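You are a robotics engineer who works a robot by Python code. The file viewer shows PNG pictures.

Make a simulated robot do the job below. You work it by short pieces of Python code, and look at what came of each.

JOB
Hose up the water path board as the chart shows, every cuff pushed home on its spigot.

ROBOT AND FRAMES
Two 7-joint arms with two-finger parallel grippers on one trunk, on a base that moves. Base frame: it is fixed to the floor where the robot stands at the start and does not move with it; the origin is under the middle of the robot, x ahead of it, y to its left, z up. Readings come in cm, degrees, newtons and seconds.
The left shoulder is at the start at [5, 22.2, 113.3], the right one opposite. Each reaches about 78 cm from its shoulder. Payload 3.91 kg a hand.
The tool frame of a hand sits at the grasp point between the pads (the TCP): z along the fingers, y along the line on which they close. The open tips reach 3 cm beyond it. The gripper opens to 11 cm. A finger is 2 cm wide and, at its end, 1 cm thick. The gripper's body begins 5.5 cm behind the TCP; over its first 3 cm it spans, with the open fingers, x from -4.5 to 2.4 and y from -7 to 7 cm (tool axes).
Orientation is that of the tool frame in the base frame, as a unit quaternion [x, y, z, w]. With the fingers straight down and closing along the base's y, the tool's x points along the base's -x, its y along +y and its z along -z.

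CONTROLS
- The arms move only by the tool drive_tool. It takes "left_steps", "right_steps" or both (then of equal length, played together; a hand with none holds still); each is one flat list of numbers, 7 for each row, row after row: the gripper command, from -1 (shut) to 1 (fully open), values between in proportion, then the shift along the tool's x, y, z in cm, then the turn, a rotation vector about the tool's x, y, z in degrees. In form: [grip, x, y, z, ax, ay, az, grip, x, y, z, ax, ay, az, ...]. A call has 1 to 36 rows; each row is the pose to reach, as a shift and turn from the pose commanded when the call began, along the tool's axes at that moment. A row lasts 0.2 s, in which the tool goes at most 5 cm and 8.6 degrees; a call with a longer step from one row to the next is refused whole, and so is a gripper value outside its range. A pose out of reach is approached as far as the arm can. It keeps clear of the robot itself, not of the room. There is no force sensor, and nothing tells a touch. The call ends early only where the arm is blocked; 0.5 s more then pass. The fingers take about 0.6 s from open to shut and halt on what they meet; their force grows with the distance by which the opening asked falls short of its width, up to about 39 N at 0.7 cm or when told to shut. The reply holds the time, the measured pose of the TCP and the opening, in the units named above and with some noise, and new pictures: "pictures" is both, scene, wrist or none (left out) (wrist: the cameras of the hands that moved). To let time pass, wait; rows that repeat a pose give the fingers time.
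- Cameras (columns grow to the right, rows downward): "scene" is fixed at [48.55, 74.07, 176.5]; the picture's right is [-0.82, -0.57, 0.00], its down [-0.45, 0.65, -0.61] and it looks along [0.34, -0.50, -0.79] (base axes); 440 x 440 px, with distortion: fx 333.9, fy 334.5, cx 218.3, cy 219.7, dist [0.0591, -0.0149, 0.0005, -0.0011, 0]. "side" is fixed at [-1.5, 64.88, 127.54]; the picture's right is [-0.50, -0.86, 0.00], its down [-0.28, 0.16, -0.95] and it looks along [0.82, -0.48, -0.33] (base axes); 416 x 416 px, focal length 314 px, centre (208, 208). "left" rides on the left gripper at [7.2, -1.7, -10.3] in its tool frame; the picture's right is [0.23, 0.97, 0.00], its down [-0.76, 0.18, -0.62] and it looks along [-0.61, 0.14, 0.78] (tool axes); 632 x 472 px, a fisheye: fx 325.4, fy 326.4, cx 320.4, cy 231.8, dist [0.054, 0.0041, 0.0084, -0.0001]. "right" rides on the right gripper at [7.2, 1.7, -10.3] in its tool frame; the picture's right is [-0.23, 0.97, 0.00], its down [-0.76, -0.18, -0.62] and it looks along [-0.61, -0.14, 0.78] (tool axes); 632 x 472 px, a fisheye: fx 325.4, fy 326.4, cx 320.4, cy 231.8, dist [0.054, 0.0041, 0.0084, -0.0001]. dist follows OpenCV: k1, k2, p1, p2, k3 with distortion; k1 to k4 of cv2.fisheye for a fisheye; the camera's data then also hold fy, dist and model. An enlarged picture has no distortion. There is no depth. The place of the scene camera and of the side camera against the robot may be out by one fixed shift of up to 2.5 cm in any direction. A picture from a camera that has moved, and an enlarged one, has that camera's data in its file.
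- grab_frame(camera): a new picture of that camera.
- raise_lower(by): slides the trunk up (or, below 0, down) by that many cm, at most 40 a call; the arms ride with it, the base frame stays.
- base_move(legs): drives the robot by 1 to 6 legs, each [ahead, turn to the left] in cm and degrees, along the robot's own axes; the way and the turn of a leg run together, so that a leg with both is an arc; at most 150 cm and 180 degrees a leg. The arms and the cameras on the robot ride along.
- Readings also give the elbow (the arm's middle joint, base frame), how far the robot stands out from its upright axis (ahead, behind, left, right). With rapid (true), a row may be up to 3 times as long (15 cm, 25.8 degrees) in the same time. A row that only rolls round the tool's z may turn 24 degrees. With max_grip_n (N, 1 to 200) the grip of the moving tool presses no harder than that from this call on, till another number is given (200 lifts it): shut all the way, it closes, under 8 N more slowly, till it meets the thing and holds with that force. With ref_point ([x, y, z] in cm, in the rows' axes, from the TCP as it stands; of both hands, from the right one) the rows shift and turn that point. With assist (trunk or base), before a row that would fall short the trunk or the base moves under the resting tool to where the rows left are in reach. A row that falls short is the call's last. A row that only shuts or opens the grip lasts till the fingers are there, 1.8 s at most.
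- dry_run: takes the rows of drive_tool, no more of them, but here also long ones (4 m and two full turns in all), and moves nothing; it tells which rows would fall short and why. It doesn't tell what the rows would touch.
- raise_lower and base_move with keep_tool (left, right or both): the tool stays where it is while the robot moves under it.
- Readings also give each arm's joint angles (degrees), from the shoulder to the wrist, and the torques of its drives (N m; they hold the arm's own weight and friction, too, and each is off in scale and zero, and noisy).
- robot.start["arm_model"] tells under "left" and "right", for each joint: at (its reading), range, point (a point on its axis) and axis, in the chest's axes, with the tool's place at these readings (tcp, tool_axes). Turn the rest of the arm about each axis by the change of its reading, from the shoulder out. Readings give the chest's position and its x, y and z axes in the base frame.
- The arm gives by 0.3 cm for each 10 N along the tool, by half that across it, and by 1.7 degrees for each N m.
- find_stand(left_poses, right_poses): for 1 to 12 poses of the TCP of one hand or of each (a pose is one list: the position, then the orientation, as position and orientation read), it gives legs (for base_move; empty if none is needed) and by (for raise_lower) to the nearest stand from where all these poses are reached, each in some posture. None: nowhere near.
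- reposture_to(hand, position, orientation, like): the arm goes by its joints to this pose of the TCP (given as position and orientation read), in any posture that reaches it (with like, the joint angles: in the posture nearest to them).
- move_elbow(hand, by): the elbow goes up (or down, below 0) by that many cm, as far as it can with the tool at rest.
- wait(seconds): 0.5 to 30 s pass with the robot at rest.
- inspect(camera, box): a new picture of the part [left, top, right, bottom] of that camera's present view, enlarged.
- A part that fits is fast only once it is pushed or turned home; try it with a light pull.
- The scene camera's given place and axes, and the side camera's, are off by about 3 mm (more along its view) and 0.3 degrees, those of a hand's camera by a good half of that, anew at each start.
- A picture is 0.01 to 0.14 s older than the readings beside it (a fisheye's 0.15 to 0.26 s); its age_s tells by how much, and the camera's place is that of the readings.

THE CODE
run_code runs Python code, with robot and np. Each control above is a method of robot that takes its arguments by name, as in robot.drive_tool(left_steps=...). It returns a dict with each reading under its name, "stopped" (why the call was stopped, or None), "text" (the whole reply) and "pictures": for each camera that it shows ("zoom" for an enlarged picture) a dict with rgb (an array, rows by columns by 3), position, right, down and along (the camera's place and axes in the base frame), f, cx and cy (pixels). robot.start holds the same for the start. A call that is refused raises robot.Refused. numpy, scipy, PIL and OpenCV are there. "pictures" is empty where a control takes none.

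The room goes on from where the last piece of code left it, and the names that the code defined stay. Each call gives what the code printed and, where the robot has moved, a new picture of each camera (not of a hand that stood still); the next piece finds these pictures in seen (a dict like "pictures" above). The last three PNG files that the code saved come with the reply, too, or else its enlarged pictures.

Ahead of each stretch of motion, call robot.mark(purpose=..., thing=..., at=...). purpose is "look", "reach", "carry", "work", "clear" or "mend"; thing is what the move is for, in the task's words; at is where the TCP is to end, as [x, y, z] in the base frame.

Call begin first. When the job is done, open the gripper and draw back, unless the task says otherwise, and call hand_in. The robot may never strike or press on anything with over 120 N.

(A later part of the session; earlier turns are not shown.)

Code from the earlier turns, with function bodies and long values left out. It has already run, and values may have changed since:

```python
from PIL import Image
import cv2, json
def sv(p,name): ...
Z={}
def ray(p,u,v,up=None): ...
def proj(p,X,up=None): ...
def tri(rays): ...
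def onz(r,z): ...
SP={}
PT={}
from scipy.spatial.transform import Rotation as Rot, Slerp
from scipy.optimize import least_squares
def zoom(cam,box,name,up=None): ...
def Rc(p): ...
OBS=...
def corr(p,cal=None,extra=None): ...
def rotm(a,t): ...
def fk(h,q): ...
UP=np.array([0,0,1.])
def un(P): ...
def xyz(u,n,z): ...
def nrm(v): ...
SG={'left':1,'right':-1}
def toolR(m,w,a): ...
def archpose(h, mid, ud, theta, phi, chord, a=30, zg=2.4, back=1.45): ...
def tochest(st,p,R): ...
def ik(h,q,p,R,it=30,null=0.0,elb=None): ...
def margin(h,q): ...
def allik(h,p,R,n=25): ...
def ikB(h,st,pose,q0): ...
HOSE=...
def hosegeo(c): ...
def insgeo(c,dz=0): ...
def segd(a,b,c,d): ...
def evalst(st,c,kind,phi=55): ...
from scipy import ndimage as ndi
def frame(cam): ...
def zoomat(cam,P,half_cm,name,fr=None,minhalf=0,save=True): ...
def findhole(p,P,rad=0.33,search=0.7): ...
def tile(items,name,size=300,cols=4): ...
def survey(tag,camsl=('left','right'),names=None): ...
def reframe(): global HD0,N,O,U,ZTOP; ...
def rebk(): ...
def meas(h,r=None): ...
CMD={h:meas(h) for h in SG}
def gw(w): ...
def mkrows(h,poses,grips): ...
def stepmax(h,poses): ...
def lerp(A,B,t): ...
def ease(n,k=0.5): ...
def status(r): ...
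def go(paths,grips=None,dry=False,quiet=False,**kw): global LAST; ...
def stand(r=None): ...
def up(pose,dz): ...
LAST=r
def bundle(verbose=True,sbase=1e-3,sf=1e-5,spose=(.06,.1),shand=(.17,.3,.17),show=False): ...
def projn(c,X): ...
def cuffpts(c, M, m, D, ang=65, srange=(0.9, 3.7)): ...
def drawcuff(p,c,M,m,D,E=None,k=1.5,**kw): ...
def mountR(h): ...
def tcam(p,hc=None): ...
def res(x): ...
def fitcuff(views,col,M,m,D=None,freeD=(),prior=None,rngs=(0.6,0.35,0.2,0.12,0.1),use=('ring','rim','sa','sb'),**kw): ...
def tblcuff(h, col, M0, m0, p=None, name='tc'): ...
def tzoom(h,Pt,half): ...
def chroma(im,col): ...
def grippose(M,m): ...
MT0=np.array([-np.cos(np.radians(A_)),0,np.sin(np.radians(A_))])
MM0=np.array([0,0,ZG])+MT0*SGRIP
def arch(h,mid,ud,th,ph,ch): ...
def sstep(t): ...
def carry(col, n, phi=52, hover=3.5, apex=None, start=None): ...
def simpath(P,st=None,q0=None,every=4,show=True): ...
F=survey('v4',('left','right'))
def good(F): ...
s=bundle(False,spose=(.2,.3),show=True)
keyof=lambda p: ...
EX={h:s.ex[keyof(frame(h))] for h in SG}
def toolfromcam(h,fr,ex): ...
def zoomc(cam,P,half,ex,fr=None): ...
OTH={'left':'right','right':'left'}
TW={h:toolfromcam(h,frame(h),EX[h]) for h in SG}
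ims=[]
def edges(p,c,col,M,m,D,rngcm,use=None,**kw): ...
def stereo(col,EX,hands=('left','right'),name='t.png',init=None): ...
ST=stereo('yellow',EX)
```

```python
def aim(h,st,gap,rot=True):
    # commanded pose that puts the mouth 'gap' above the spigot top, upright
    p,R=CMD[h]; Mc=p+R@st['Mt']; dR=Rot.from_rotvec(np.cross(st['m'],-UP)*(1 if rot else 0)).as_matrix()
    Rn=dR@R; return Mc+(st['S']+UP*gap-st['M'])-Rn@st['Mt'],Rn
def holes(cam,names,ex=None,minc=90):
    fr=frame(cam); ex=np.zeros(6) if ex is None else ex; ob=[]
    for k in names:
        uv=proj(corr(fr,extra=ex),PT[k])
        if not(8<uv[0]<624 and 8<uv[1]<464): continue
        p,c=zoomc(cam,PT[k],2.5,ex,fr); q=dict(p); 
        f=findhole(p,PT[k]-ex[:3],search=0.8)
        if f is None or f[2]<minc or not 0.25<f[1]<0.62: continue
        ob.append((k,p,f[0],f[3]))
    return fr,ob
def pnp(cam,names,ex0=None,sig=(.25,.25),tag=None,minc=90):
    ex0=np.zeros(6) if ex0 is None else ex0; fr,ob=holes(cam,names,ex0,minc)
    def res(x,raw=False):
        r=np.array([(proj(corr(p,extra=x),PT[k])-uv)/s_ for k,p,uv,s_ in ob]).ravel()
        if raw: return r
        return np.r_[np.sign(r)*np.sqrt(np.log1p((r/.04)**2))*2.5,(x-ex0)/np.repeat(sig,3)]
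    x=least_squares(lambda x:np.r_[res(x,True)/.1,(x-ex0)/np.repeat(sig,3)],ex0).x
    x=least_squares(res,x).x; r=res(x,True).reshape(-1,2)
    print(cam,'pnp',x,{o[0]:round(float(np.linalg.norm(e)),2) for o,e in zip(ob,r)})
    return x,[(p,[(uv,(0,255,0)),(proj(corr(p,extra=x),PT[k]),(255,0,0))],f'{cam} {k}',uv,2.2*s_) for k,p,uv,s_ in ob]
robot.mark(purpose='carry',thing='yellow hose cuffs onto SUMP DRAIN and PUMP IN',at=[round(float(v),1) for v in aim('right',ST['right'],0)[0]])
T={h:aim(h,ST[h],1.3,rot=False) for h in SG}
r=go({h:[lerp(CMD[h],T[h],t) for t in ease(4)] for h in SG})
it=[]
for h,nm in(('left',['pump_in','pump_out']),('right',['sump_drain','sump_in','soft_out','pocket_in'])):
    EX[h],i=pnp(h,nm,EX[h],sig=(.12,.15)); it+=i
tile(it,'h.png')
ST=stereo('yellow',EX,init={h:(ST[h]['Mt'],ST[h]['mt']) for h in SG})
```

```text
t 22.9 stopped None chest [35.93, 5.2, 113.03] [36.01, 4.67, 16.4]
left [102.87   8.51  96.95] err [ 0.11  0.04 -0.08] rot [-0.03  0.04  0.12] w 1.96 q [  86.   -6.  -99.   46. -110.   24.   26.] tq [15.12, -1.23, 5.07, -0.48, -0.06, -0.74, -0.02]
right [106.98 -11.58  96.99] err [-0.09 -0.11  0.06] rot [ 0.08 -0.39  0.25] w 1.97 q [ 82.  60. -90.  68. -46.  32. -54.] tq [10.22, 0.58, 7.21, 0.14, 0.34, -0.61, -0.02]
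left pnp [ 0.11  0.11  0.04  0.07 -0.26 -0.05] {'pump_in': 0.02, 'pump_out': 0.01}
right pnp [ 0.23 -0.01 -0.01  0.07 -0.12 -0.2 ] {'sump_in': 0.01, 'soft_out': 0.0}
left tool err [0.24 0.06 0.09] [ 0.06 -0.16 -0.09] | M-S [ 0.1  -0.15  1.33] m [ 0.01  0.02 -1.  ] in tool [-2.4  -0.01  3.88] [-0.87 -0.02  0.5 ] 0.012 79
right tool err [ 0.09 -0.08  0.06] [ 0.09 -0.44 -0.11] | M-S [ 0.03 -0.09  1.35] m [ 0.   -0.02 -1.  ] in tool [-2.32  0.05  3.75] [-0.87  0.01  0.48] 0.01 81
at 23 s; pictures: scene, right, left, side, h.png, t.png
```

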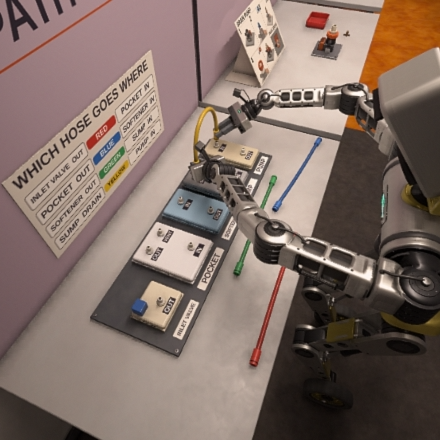

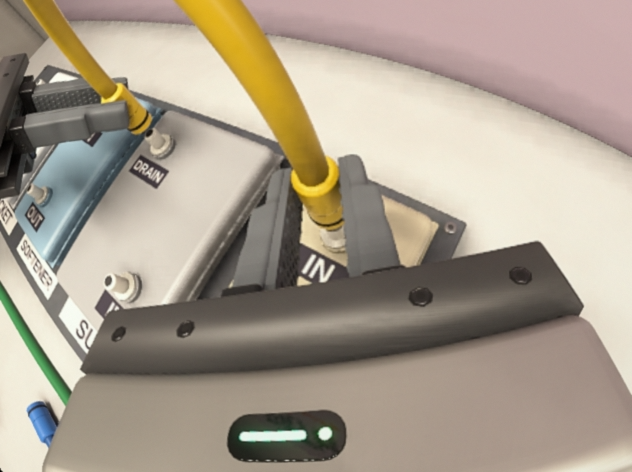

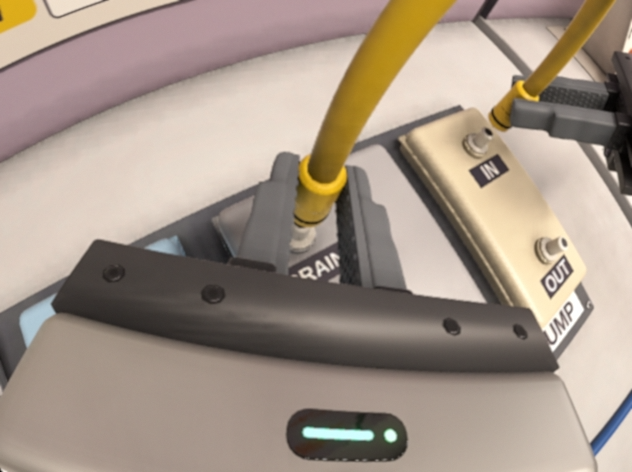

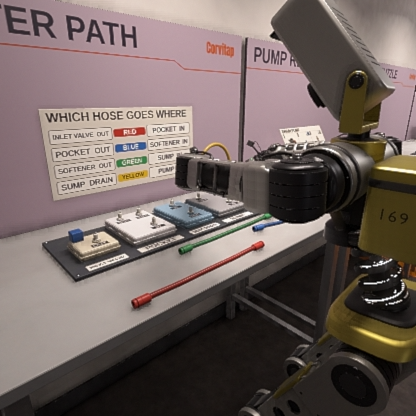

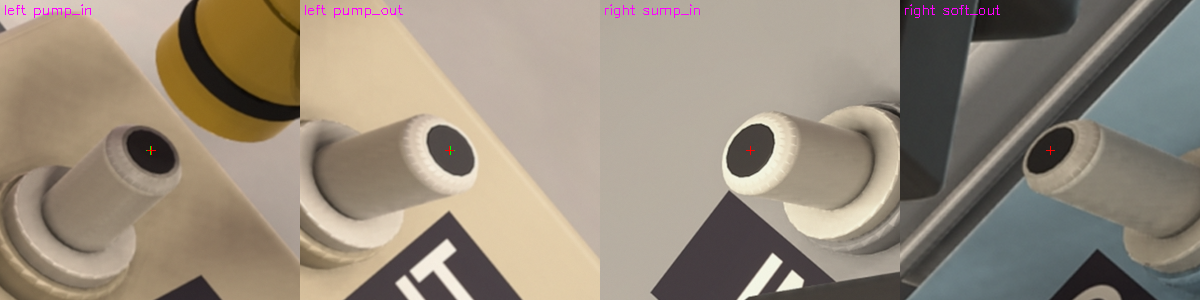

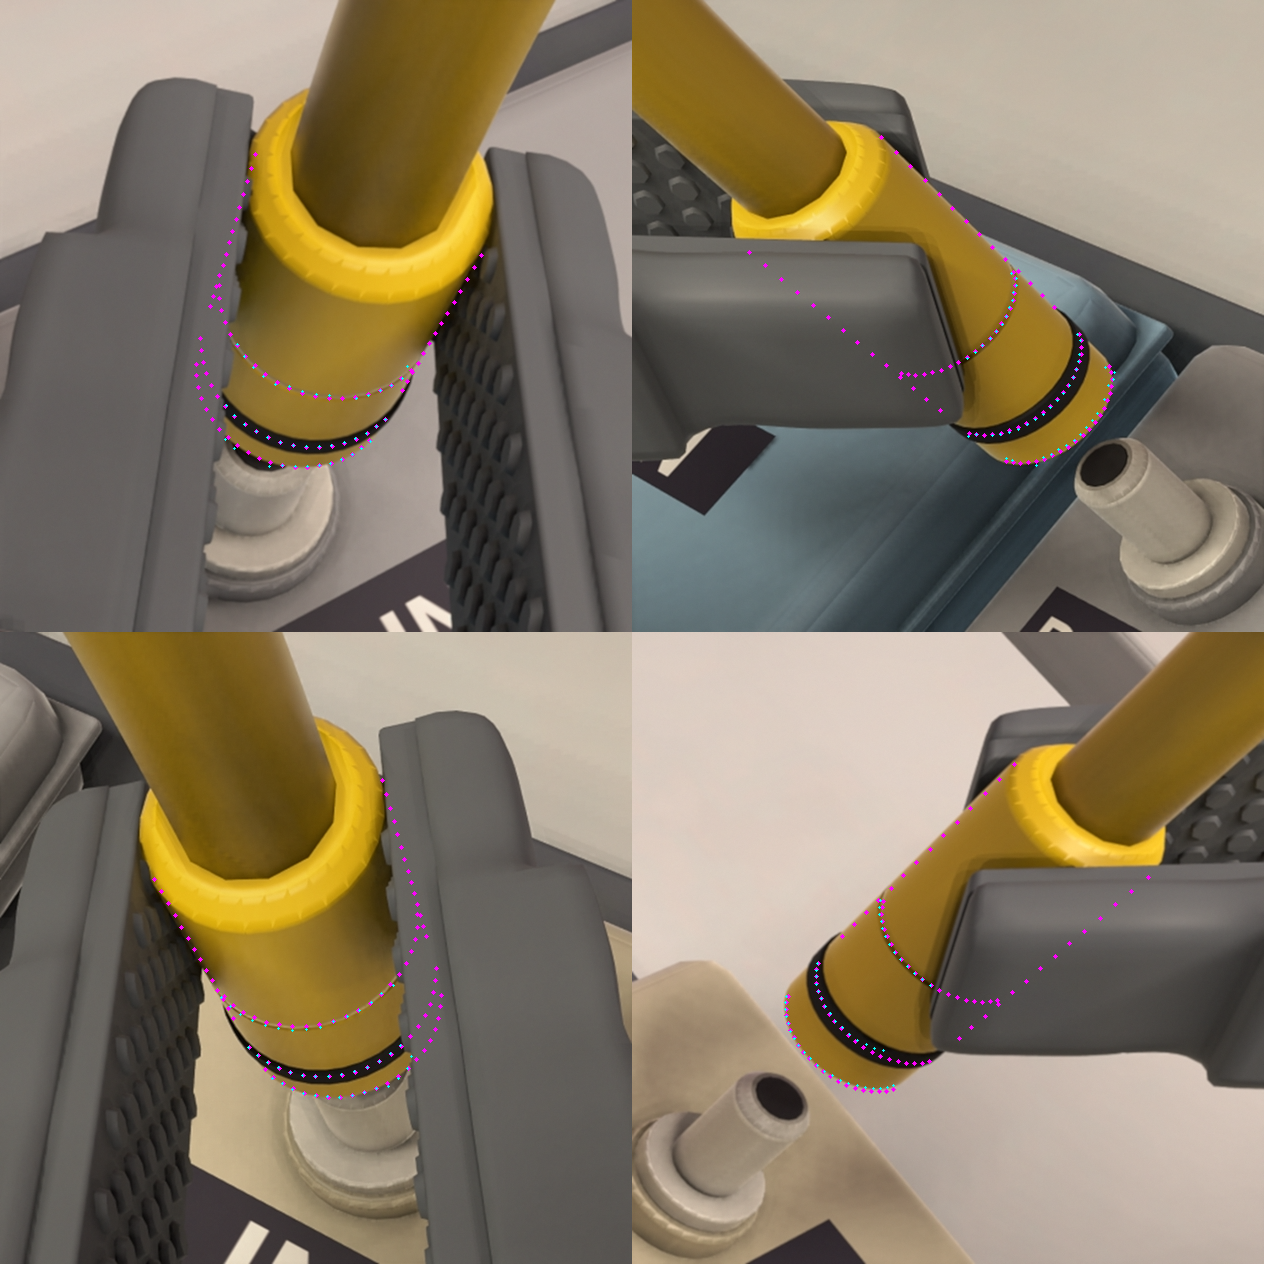

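```python
SD=dict(rh=0.39,rs=0.6,len=1.72,rc=1.04)
def spigpts(c,S,D):
    v=c['position']-S; e1=nrm([v[0],v[1],0]); e2=np.cross(UP,e1); out={}
    def circ(z,r,a0,a1,n):
        a=np.radians(np.linspace(a0,a1,n))[:,None]; f=lambda a:S+UP*z+r*(np.cos(a)*e1+np.sin(a)*e2); return f(a),f(a+.02),S+UP*z
    out['hole']=circ(0,D['rh'],-170,170,18); out['collar']=circ(-D['len'],D['rc'],-70,70,21); out['foot']=circ(-D['len'],D['rs'],-60,60,13)
    return out
def spedges(p,c,S,D,rg,use):
    g=np.log(ndi.gaussian_filter(np.asarray(p['rgb'],float).mean(2),0.8)+8); sc_=c['f']/((S-c['position'])@c['along']); t=np.arange(-rg*sc_,rg*sc_+.01,.5); out={}
    for nm,(P,P2,C0) in spigpts(c,S,D).items():
        if nm not in use: continue
        a=projn(c,P);tg=projn(c,P2)-a; tg/=np.linalg.norm(tg,axis=1)[:,None]; nn=np.c_[-tg[:,1],tg[:,0]]; nn*=np.sign(((a-projn(c,C0))*nn).sum(1))[:,None]
        def smp(off):
            q=a[:,None,:]+nn[:,None,:]*(t+off)[None,:,None]; return ndi.map_coordinates(g,[q[...,1],q[...,0]],order=1,mode='nearest')
        w=max(1.5,0.035*sc_); d=smp(w)-smp(-w)
        if nm=='hole': resp,thr=d,0.45
        elif nm=='foot': resp,thr=d*(smp(-w)>np.log(70)),0.06
        else: resp,thr=-d*(smp(w)>np.log(75))*(smp(-w)>np.log(110)),0.06
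        i=resp.argmax(1); ok=(resp.max(1)>thr)&(i>0)&(i<len(t)-1)&(a.min(1)>2)&(a.max(1)<g.shape[0]-3); out[nm]=(a+nn*t[i][:,None],nn,ok)
    return out,sc_
def fitspig(views,uses,S,free=(),rngs=(.2,.13,.1,.08),sig=(.3,.3,.3)):
    x=np.r_[S,[SD[k] for k in free]]; x0=x.copy(); un_=lambda x:(x[:3],dict(SD,**dict(zip(free,x[3:]))))
    for rg in rngs:
        Es=[spedges(p,c,*un_(x),rg,u) for (p,c),u in zip(views,uses)]
        def res(x,raw=False):
            r=[]
            for (p,c),(E,sc_) in zip(views,Es):
                C=spigpts(c,*un_(x))
                for nm,(q,nn,ok) in E.items(): r+=list((((projn(c,C[nm][0])-q)*nn).sum(1)/sc_)[ok])
            r=np.array(r)
            if raw: return r
            return np.r_[np.sign(r)*np.sqrt(np.log1p((r/max(.02,rg/4))**2)),(x-x0)/np.r_[sig,[.2]*len(free)]]
        x=least_squares(res,x).x
    r=res(x,True); return (*un_(x),Es,float(np.median(np.abs(r))),len(r))
def drawspig(im,c,S,D,E=None):
    for nm,(P,_,_) in spigpts(c,S,D).items():
        if E is not None and nm not in E: continue
        for q in projn(c,P): cv2.circle(im,(int(round(q[0])),int(round(q[1]))),2,(255,0,0),-1)
    if E:
        for nm,(q,nn,ok) in E.items():
            for w in q[ok]: cv2.circle(im,(int(round(w[0])),int(round(w[1]))),1,(0,255,0),-1)
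    return im
ims=[]
for k in('sump_drain','pump_in'):
    views=[(Z[f'v4_{h}_{k}'],corr(Z[f'v4_{h}_{k}'],extra=s.ex[keyof(Z[f'v4_{h}_{k}'])])) for h in SG]
    S,D,Es,e,n=fitspig(views,[('hole','collar','foot')]*2,PT[k],free=('rh','rs','len','rc')); print(k,S-PT[k],{a:round(float(b),3) for a,b in D.items()},e,n)
    ims.append(np.hstack([drawspig(np.asarray(p['rgb']).astype(np.uint8).copy(),c,S,D,E[0]) for (p,c),E in zip(views,Es)]))
Image.fromarray(np.vstack(ims)).save('t.png')
```

```text
sump_drain [ 0.01 -0.    0.  ] {'rh': 0.395, 'rs': 0.635, 'len': 1.617, 'rc': 1.065} 0.004219228434426198 96
pump_in [0. 0. 0.] {'rh': 0.395, 'rs': 0.619, 'len': 1.629, 'rc': 1.055} 0.010281221843372042 92
at 23 s; pictures: t.png
```

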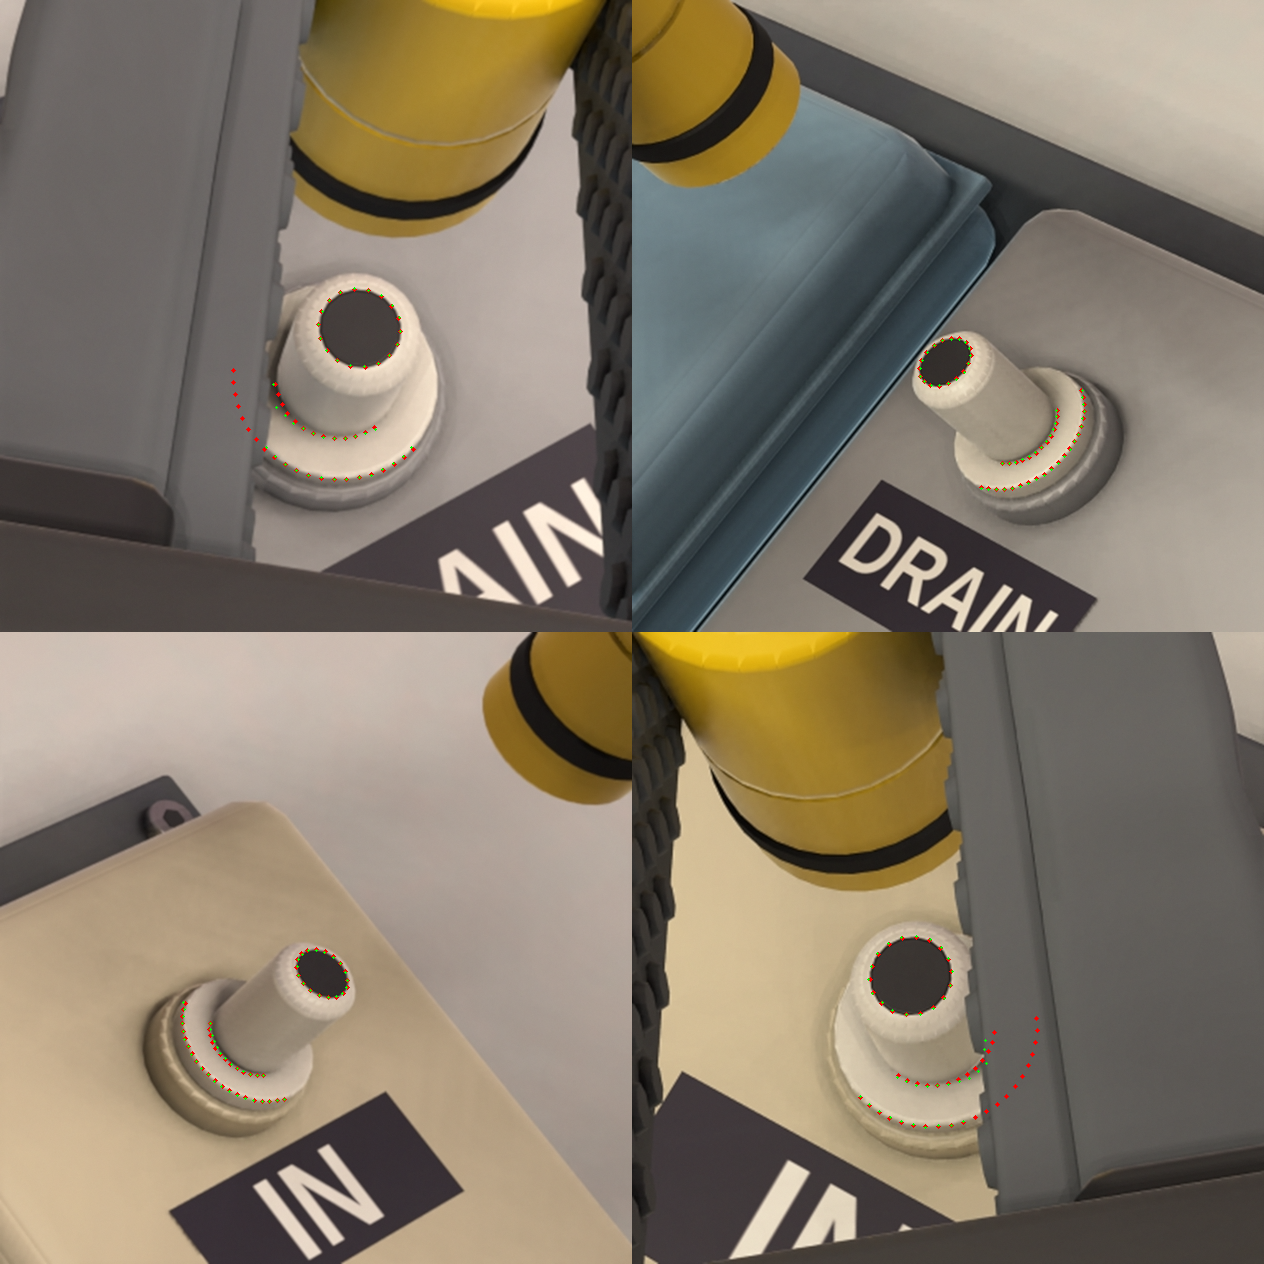

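```python
SD=dict(rh=0.395,rs=0.625,len=1.62,rc=1.06)
def stereo(col,EX,hands=('left','right'),name='t.png',init=None,show=True):
    ims=[]; out={}
    for h in hands:
        pt,Rt=toolfromcam(h,frame(h),EX[h]); Mt,mt=(init or {}).get(h,(MM0,MT0)); M0=pt+Rt@Mt; m0=Rt@mt
        S=PT[HOSE[col][0 if h=='left' else 1]]; gap=M0[2]-S[2]
        views=[];SE=[]
        for cam in(h,OTH[h]):
            ctr=(M0+UP*2.5+S-UP*2.2)/2
            p,c=zoomc(cam,ctr,3.0 if cam==h else max(3.0,(gap+5)/2*.8),EX[cam])
            use=[]
            if gap>(3.3 if cam==h else 1.1): use.append('hole')
            if gap>(0.4 if cam==h else -1.0): use.append('collar')
            if gap>(1.0 if cam==h else -0.4): use.append('foot')
            E=None
            if use:
                v=nrm(S-c['position']); S1=S
                if 'hole' in use:
                    f=findhole(p,S-EX[cam][:3],search=0.7)
                    if f is not None and f[2]>50 and .25<f[1]<.62:
                        o,d=ray(c,*f[0]); S1=o+d*((S-o)@d)
                S1,D,Es,e,n=fitspig([(p,c)],[use],S1,sig=(.15,.15,.15)); E=Es[0][0]
                o,d=ray(c,*projn(c,S1-UP*(0 if 'hole' in use else 1.6))[0]); S0=S-UP*(0 if 'hole' in use else 1.6); dl=o+d*((S0-o)@d)-S0
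                if n>=10: c=dict(c,position=c['position']-dl)
                print('   ',h,'spigot in',cam,'shift',dl,round(e,3),n)
            views.append((p,c)); SE.append(E)
        M0=M0+views[0][1]['position']-corr(views[0][0],extra=EX[h])['position']
        pr=lambda M,m:np.r_[(Rt.T@m)[1]/.01,(M-M0)/.2,np.cross(m,m0)/.04]
        M,m,DD,Es,e,k=fitcuff(views,col,M0,m0,prior=pr,use=('ring','rim','groove'),ang=70,rngs=(.25,.16,.12,.08))
        Mt=Mt+Rt.T@(M-M0)
        print(h,'M-S',M-S,'m',m,'in tool',Mt,Rt.T@m,round(e,3),k)
        out[h]=dict(M=M,m=m,S=S,Mt=Mt,mt=Rt.T@m,tool=(pt,Rt))
        ims.append(np.hstack([drawspig(drawcuff(*v,M,m,DD,E[0],k=1,ang=70),v[1],S,SD,se or {}) for v,E,se in zip(views,Es,SE)]))
    if show: Image.fromarray(np.vstack(ims)).save(name)
    return out
ST=stereo('yellow',EX,init={h:(ST[h]['Mt'],ST[h]['mt']) for h in SG})
```

```text
left spigot in left shift [-0.04 -0.   -0.01] 0.006 21
    left spigot in right shift [-0.   -0.   -0.01] 0.004 52
left M-S [ 0.14 -0.15  1.35] m [ 0.01  0.02 -1.  ] in tool [-2.4  -0.01  3.87] [-0.87 -0.02  0.5 ] 0.014 68
    right spigot in right shift [-0.02  0.   -0.  ] 0.011 24
    right spigot in left shift [-0.    0.01 -0.01] 0.007 52
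right M-S [ 0.05 -0.09  1.37] m [ 0.   -0.02 -1.  ] in tool [-2.31  0.05  3.74] [-0.87  0.01  0.49] 0.01 85
at 23 s; pictures: t.png
```

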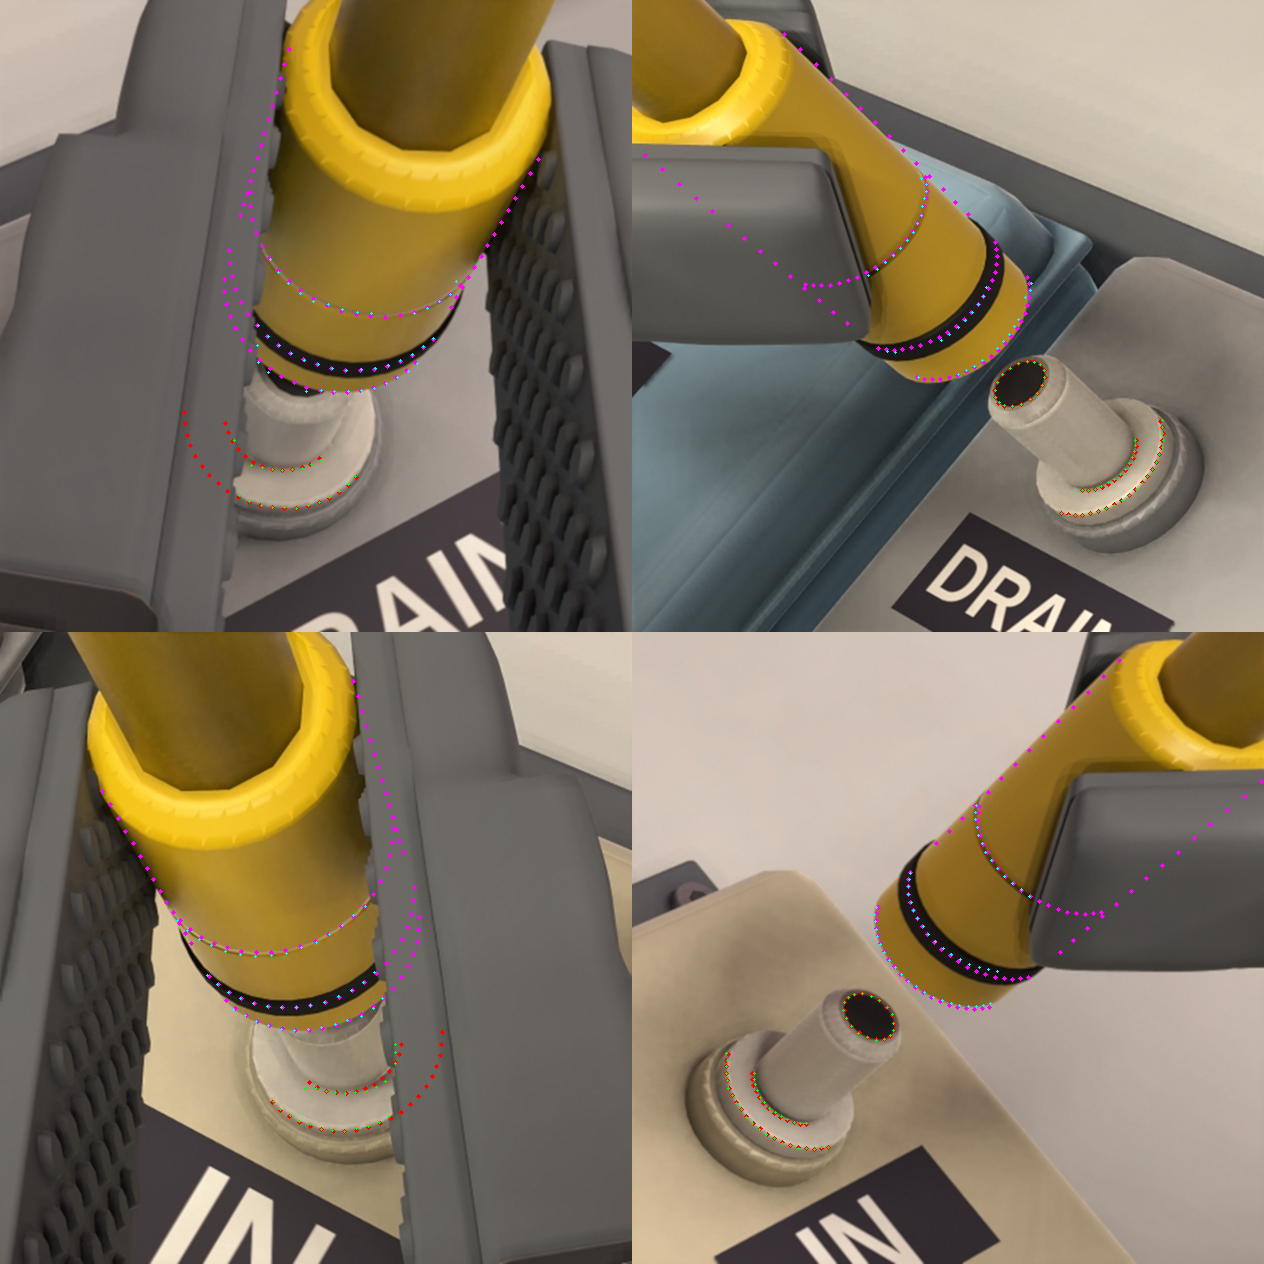

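```python
def force(h,r,ref):
    q=np.array(r[h+'_joint angles']); p,R,Pj,W=fk(h,q); pm=p+R@MM0; Jv=np.cross(W,pm-Pj)/100
    dt=np.array(r[h+'_joint torques'])-np.array(ref[h+'_joint torques']); w=np.array([1,1,1,1,3,3,3.])
    F=np.linalg.lstsq(Jv*w[:,None],dt*w,rcond=None)[0]; return rotm([0,0,1],np.radians(stand(r)[2]))@F   # force of the hand on the world
def insert_path(ST,gaps,k=0.85):
    P={}
    for h in ST:
        st=dict(ST[h]); st['M']=st['S']+(st['M']-st['S'])*[k,k,1]; P[h]=[aim(h,st,g,rot=False) for g in gaps]
    return P
REF=LAST
robot.mark(purpose='work',thing='push the yellow cuffs home on SUMP DRAIN and PUMP IN',at=[round(float(v),1) for v in aim('right',ST['right'],-1.6)[0]])
Pp=insert_path(ST,[0.8,0.35,0.0,-0.4,-0.8]); HOME={h:up(Pp[h][-1],-0.82) for h in SG}
r=go(Pp)
for h in SG: print(h,'F',force(h,r,REF))
ST2=stereo('yellow',EX,init={h:(ST[h]['Mt'],ST[h]['mt']) for h in SG})
```

```text
t 24.4 stopped None chest [35.92, 5.12, 113.08] [36.02, 4.66, 16.4]
left [102.72   8.67  95.16] err [0.08 0.07 0.29] rot [-0.24 -0.66 -0.05] w 1.96 q [  84.   -6. -100.   46. -113.   21.   29.] tq [11.34, -1.2, 2.96, 0.59, 0.29, 0.18, -0.01]
right [107.   -11.46  95.17] err [-0.02 -0.07  0.41] rot [ 0.18 -0.24  0.24] w 1.97 q [ 79.  59. -89.  67. -44.  31. -57.] tq [8.58, 0.9, 5.12, -0.57, -0.05, -0.43, -0.07]
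left F [-2.74  0.08 -5.15]
right F [ 0.86 -0.7  -3.63]
    left spigot in right shift [0.09 0.02 0.03] 0.004 21
left M-S [ 0.12  0.01 -0.52] m [ 0.02  0.01 -1.  ] in tool [-2.45 -0.    3.94] [-0.87 -0.01  0.5 ] 0.011 62
    right spigot in left shift [ 0.1  -0.05  0.13] 0.003 21
right M-S [ 0.05  0.02 -0.51] m [ 0.02 -0.01 -1.  ] in tool [-2.36  0.01  3.8 ] [-0.87  0.03  0.5 ] 0.017 75
at 24 s; pictures: scene, right, left, side, t.png
```

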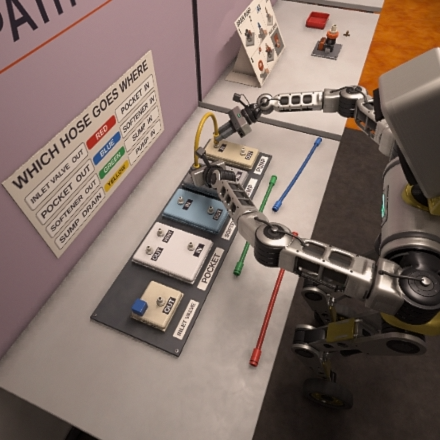

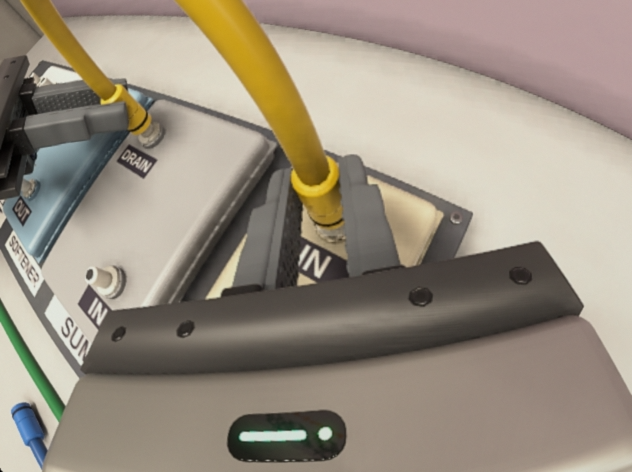

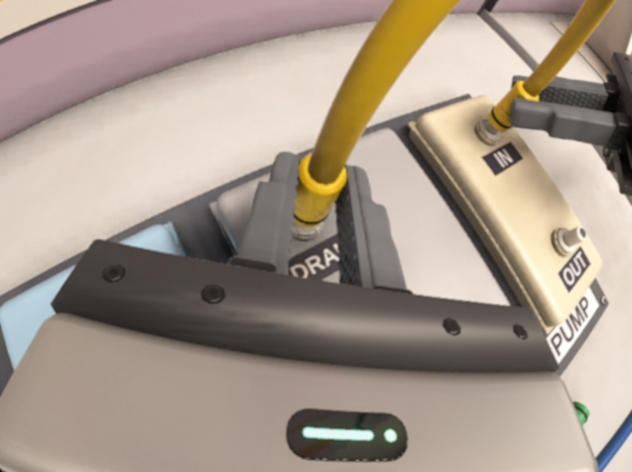

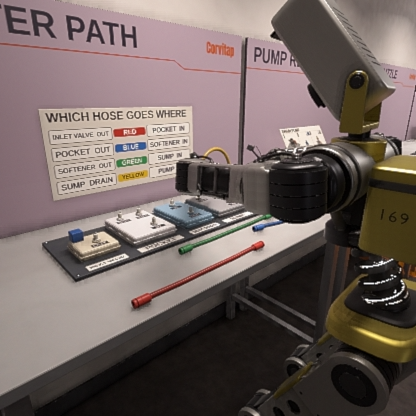

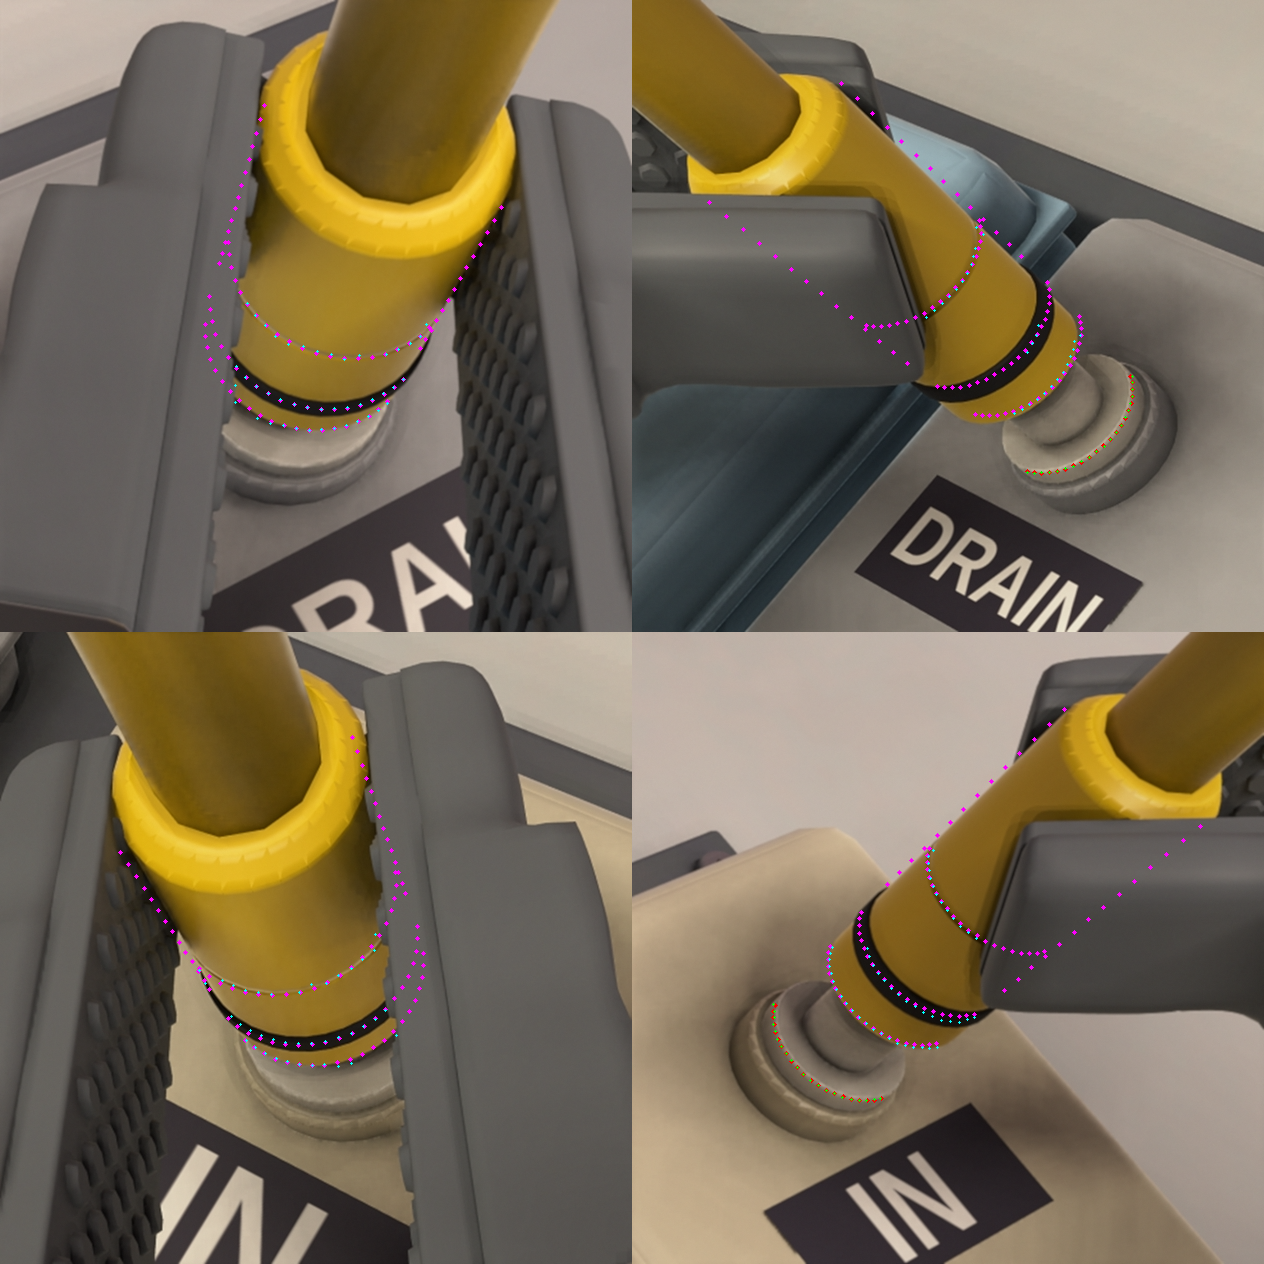

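```python
r=go({h:[up(HOME[h],d) for d in(0.45,0.1,-0.2,-0.5,-0.5)] for h in SG})
for h in SG: print(h,'F',force(h,r,REF),'above home',meas(h)[0][2]-HOME[h][0][2])
def seatpics(col,name='t.png'):
    ims=[]
    for h in SG:
        S=PT[HOSE[col][0 if h=='left' else 1]]
        ims.append(np.hstack([np.asarray(zoomc(cam,S-UP*0.3,2.6,EX[cam])[0]['rgb']).astype(np.uint8) for cam in(h,OTH[h])]))
    Image.fromarray(np.vstack(ims)).save(name)
seatpics('yellow')
```

```text
t 25.4 stopped None chest [35.6, 5.28, 113.47] [36.01, 4.67, 16.4]
left [102.61   8.58  94.56] err [-0.03 -0.02  1.01] rot [-0.61 -1.36 -0.15] w 1.96 q [  83.   -7. -101.   44. -114.   19.   30.] tq [5.81, -0.54, 0.3, 1.03, 0.41, 1.7, 0.1]
right [106.99 -11.44  94.69] err [-0.03 -0.05  1.25] rot [ 0.83 -1.22 -0.14] w 1.97 q [ 76.  59. -87.  66. -42.  30. -60.] tq [3.89, 1.24, 0.83, -0.06, -0.6, 0.96, -0.08]
left F [ -3.76   0.59 -13.59] above home 0.505523157381532
right F [ -3.98  -1.98 -10.06] above home 0.7506903592805543
at 25 s; pictures: scene, right, left, side, t.png
```

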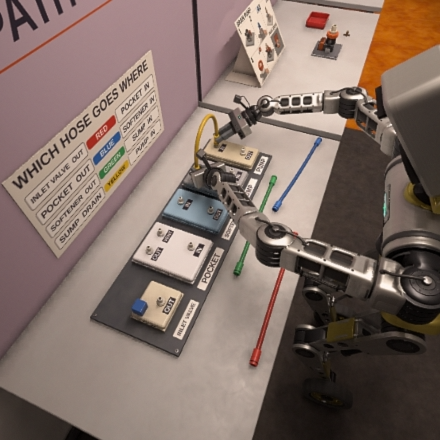

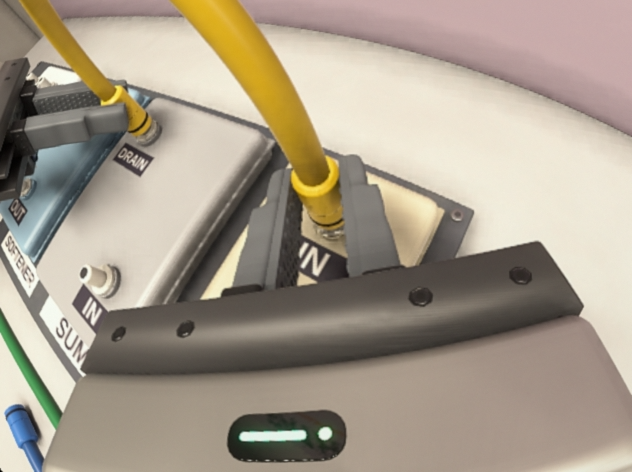

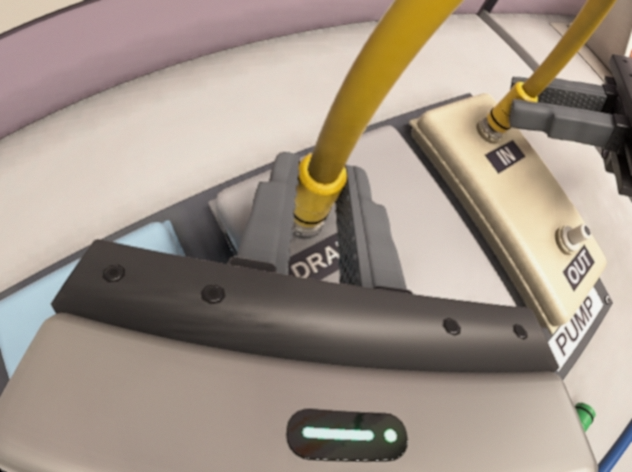

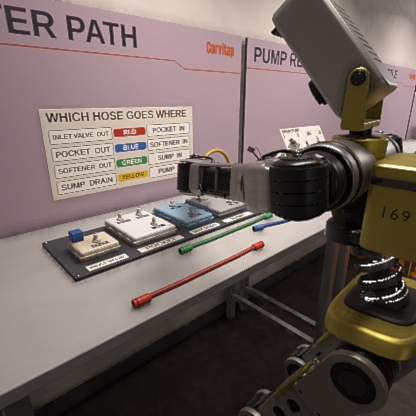

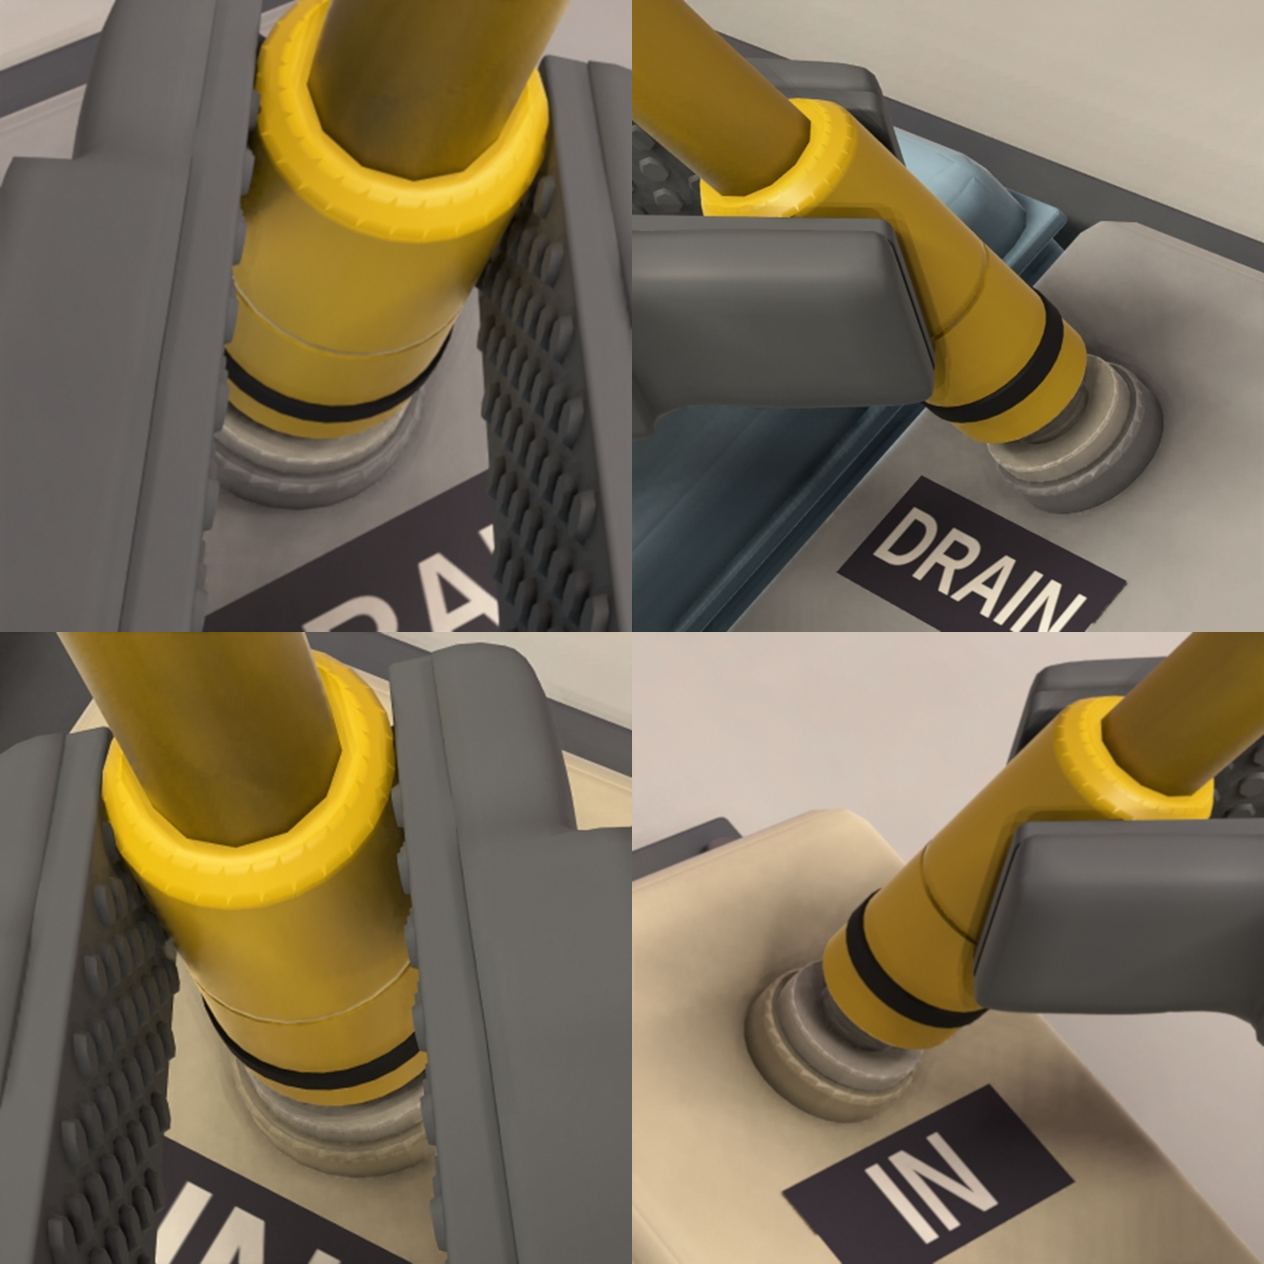

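```python
def pressed(h,d,kr=1.1,d0=0.0):
    # commanded pose d cm below home, with the give of the wrist offset by a turn about the cuff's mouth
    p,R=HOME[h]; Mt=ST[h]['Mt']; hz=nrm(R[:,2]*[1,1,0]); ax=np.cross(UP,hz)
    Rn=Rot.from_rotvec(ax*np.radians(kr*max(d+d0,0))).as_matrix()@R
    return p+R@Mt-UP*d-Rn@Mt,Rn
def seat(r=None):
    r=r or LAST
    for h in SG:
        p,R=meas(h,r); Mt=ST[h]['Mt']; print(h,'F',force(h,r,REF),'mouth from home',p+R@Mt-HOME[h][0]-HOME[h][1]@Mt,'tilt',np.degrees(Rot.from_matrix(R@HOME[h][1].T).as_rotvec()))
r=go({h:[pressed(h,d) for d in(0.85,1.2,1.55,1.8,1.8)] for h in SG}); seat(); seatpics('yellow')
```

```text
t 26.5 stopped None chest [35.41, 5.25, 113.53] [36.0, 4.67, 16.4]
left [102.8    8.54  94.13] err [0.03 0.   1.8 ] rot [-1.02 -2.3  -0.14] w 1.96 q [  82.   -8. -100.   41. -108.   19.   23.] tq [-0.07, -0.58, -3.0, 1.47, 0.4, 3.12, -0.05]
right [106.89 -11.62  94.14] err [-0.22 -0.33  1.93] rot [ 1.36 -1.94 -0.35] w 1.97 q [ 76.  58. -88.  65. -43.  30. -59.] tq [0.67, -0.14, -3.0, 0.62, -1.15, 2.11, -0.09]
left F [  1.2   -1.76 -25.  ] mouth from home [ 0.19 -0.08  0.1 ] tilt [-0.15 -0.52 -0.14]
right F [ -5.77  -0.76 -16.39] mouth from home [-0.08 -0.25  0.21] tilt [-0.15 -0.66 -0.37]
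at 27 s; pictures: scene, right, left, side, t.png
```

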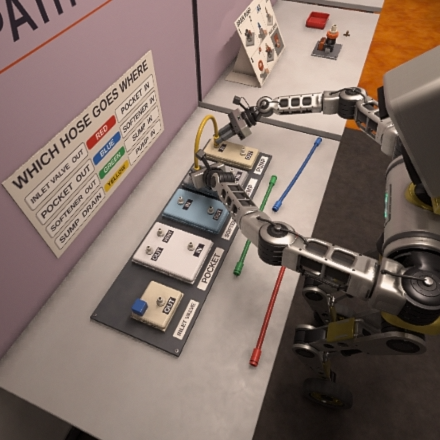

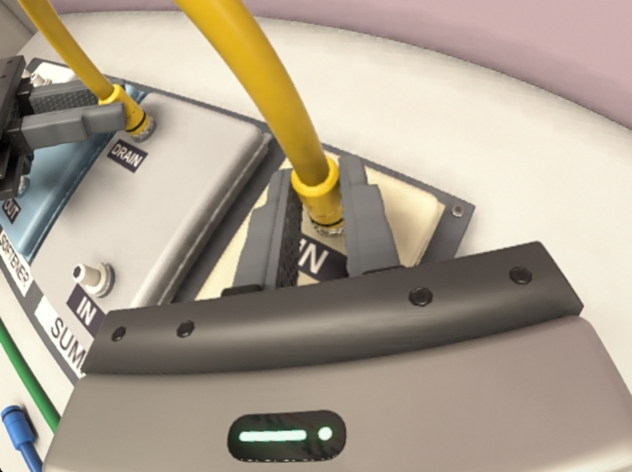

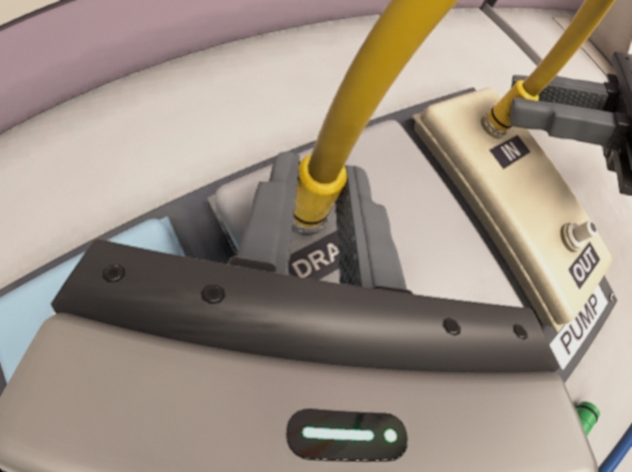

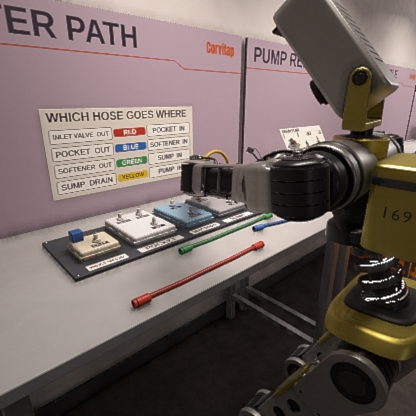

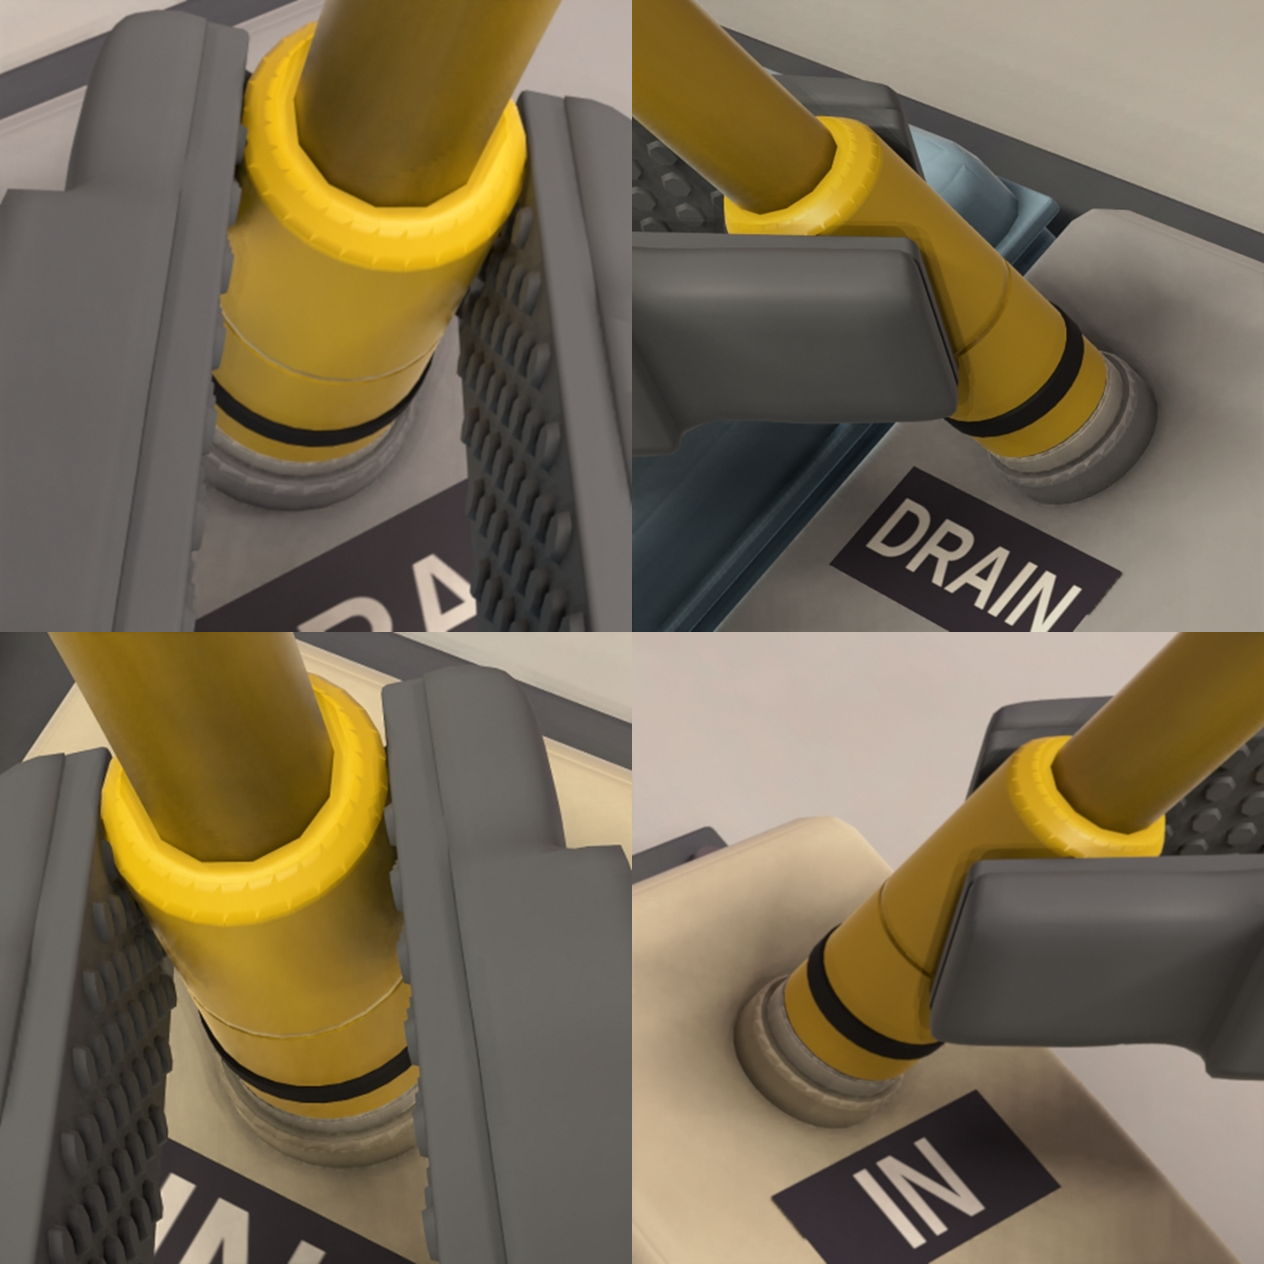

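```python
def seams(col):
    ims=[]
    for h in SG:
        S=PT[HOSE[col][0 if h=='left' else 1]]; fr=frame(OTH[h]); c=corr(fr,extra=EX[OTH[h]]); uv=proj(c,S-UP*1.3); hp=26
        p=robot.inspect(camera=OTH[h],box=[int(uv[0]-hp),int(uv[1]-hp),int(uv[0]+hp),int(uv[1]+hp)])['pictures']['zoom']; ims.append(np.asarray(p['rgb']).astype(np.uint8))
    return np.hstack(ims)
im1=seams('yellow')
robot.mark(purpose='work',thing='light pull on the yellow cuffs',at=[round(float(v),1) for v in HOME['right'][0]])
r=go({h:[pressed(h,d) for d in(1.0,0.2,-0.3,-0.55,-0.55)] for h in SG}); seat()
Image.fromarray(np.vstack([im1,seams('yellow')])).save('t.png')
```

```text
t 27.6 stopped None chest [36.04, 5.1, 113.48] [36.02, 4.67, 16.4]
left [102.84   8.52  94.17] err [ 0.2  -0.08 -0.43] rot [ 0.03  0.23 -0.15] w 1.96 q [  83.   -7. -101.   45. -112.   20.   28.] tq [19.01, -2.41, 6.33, 0.06, -0.15, -1.78, -0.08]
right [107.01 -11.45  94.05] err [-0.01 -0.06 -0.44] rot [-0.02  0.14 -0.25] w 1.97 q [ 77.  59. -88.  67. -44.  30. -57.] tq [13.17, 1.17, 9.87, 1.02, 0.78, -1.38, -0.02]
left F [-1.49 -0.59  6.35] mouth from home [ 0.18 -0.08  0.11] tilt [ 0.03  0.23 -0.15]
right F [ 0.43 -0.    5.41] mouth from home [-0.02 -0.07  0.11] tilt [-0.02  0.14 -0.25]
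at 28 s; pictures: scene, side, t.png
```

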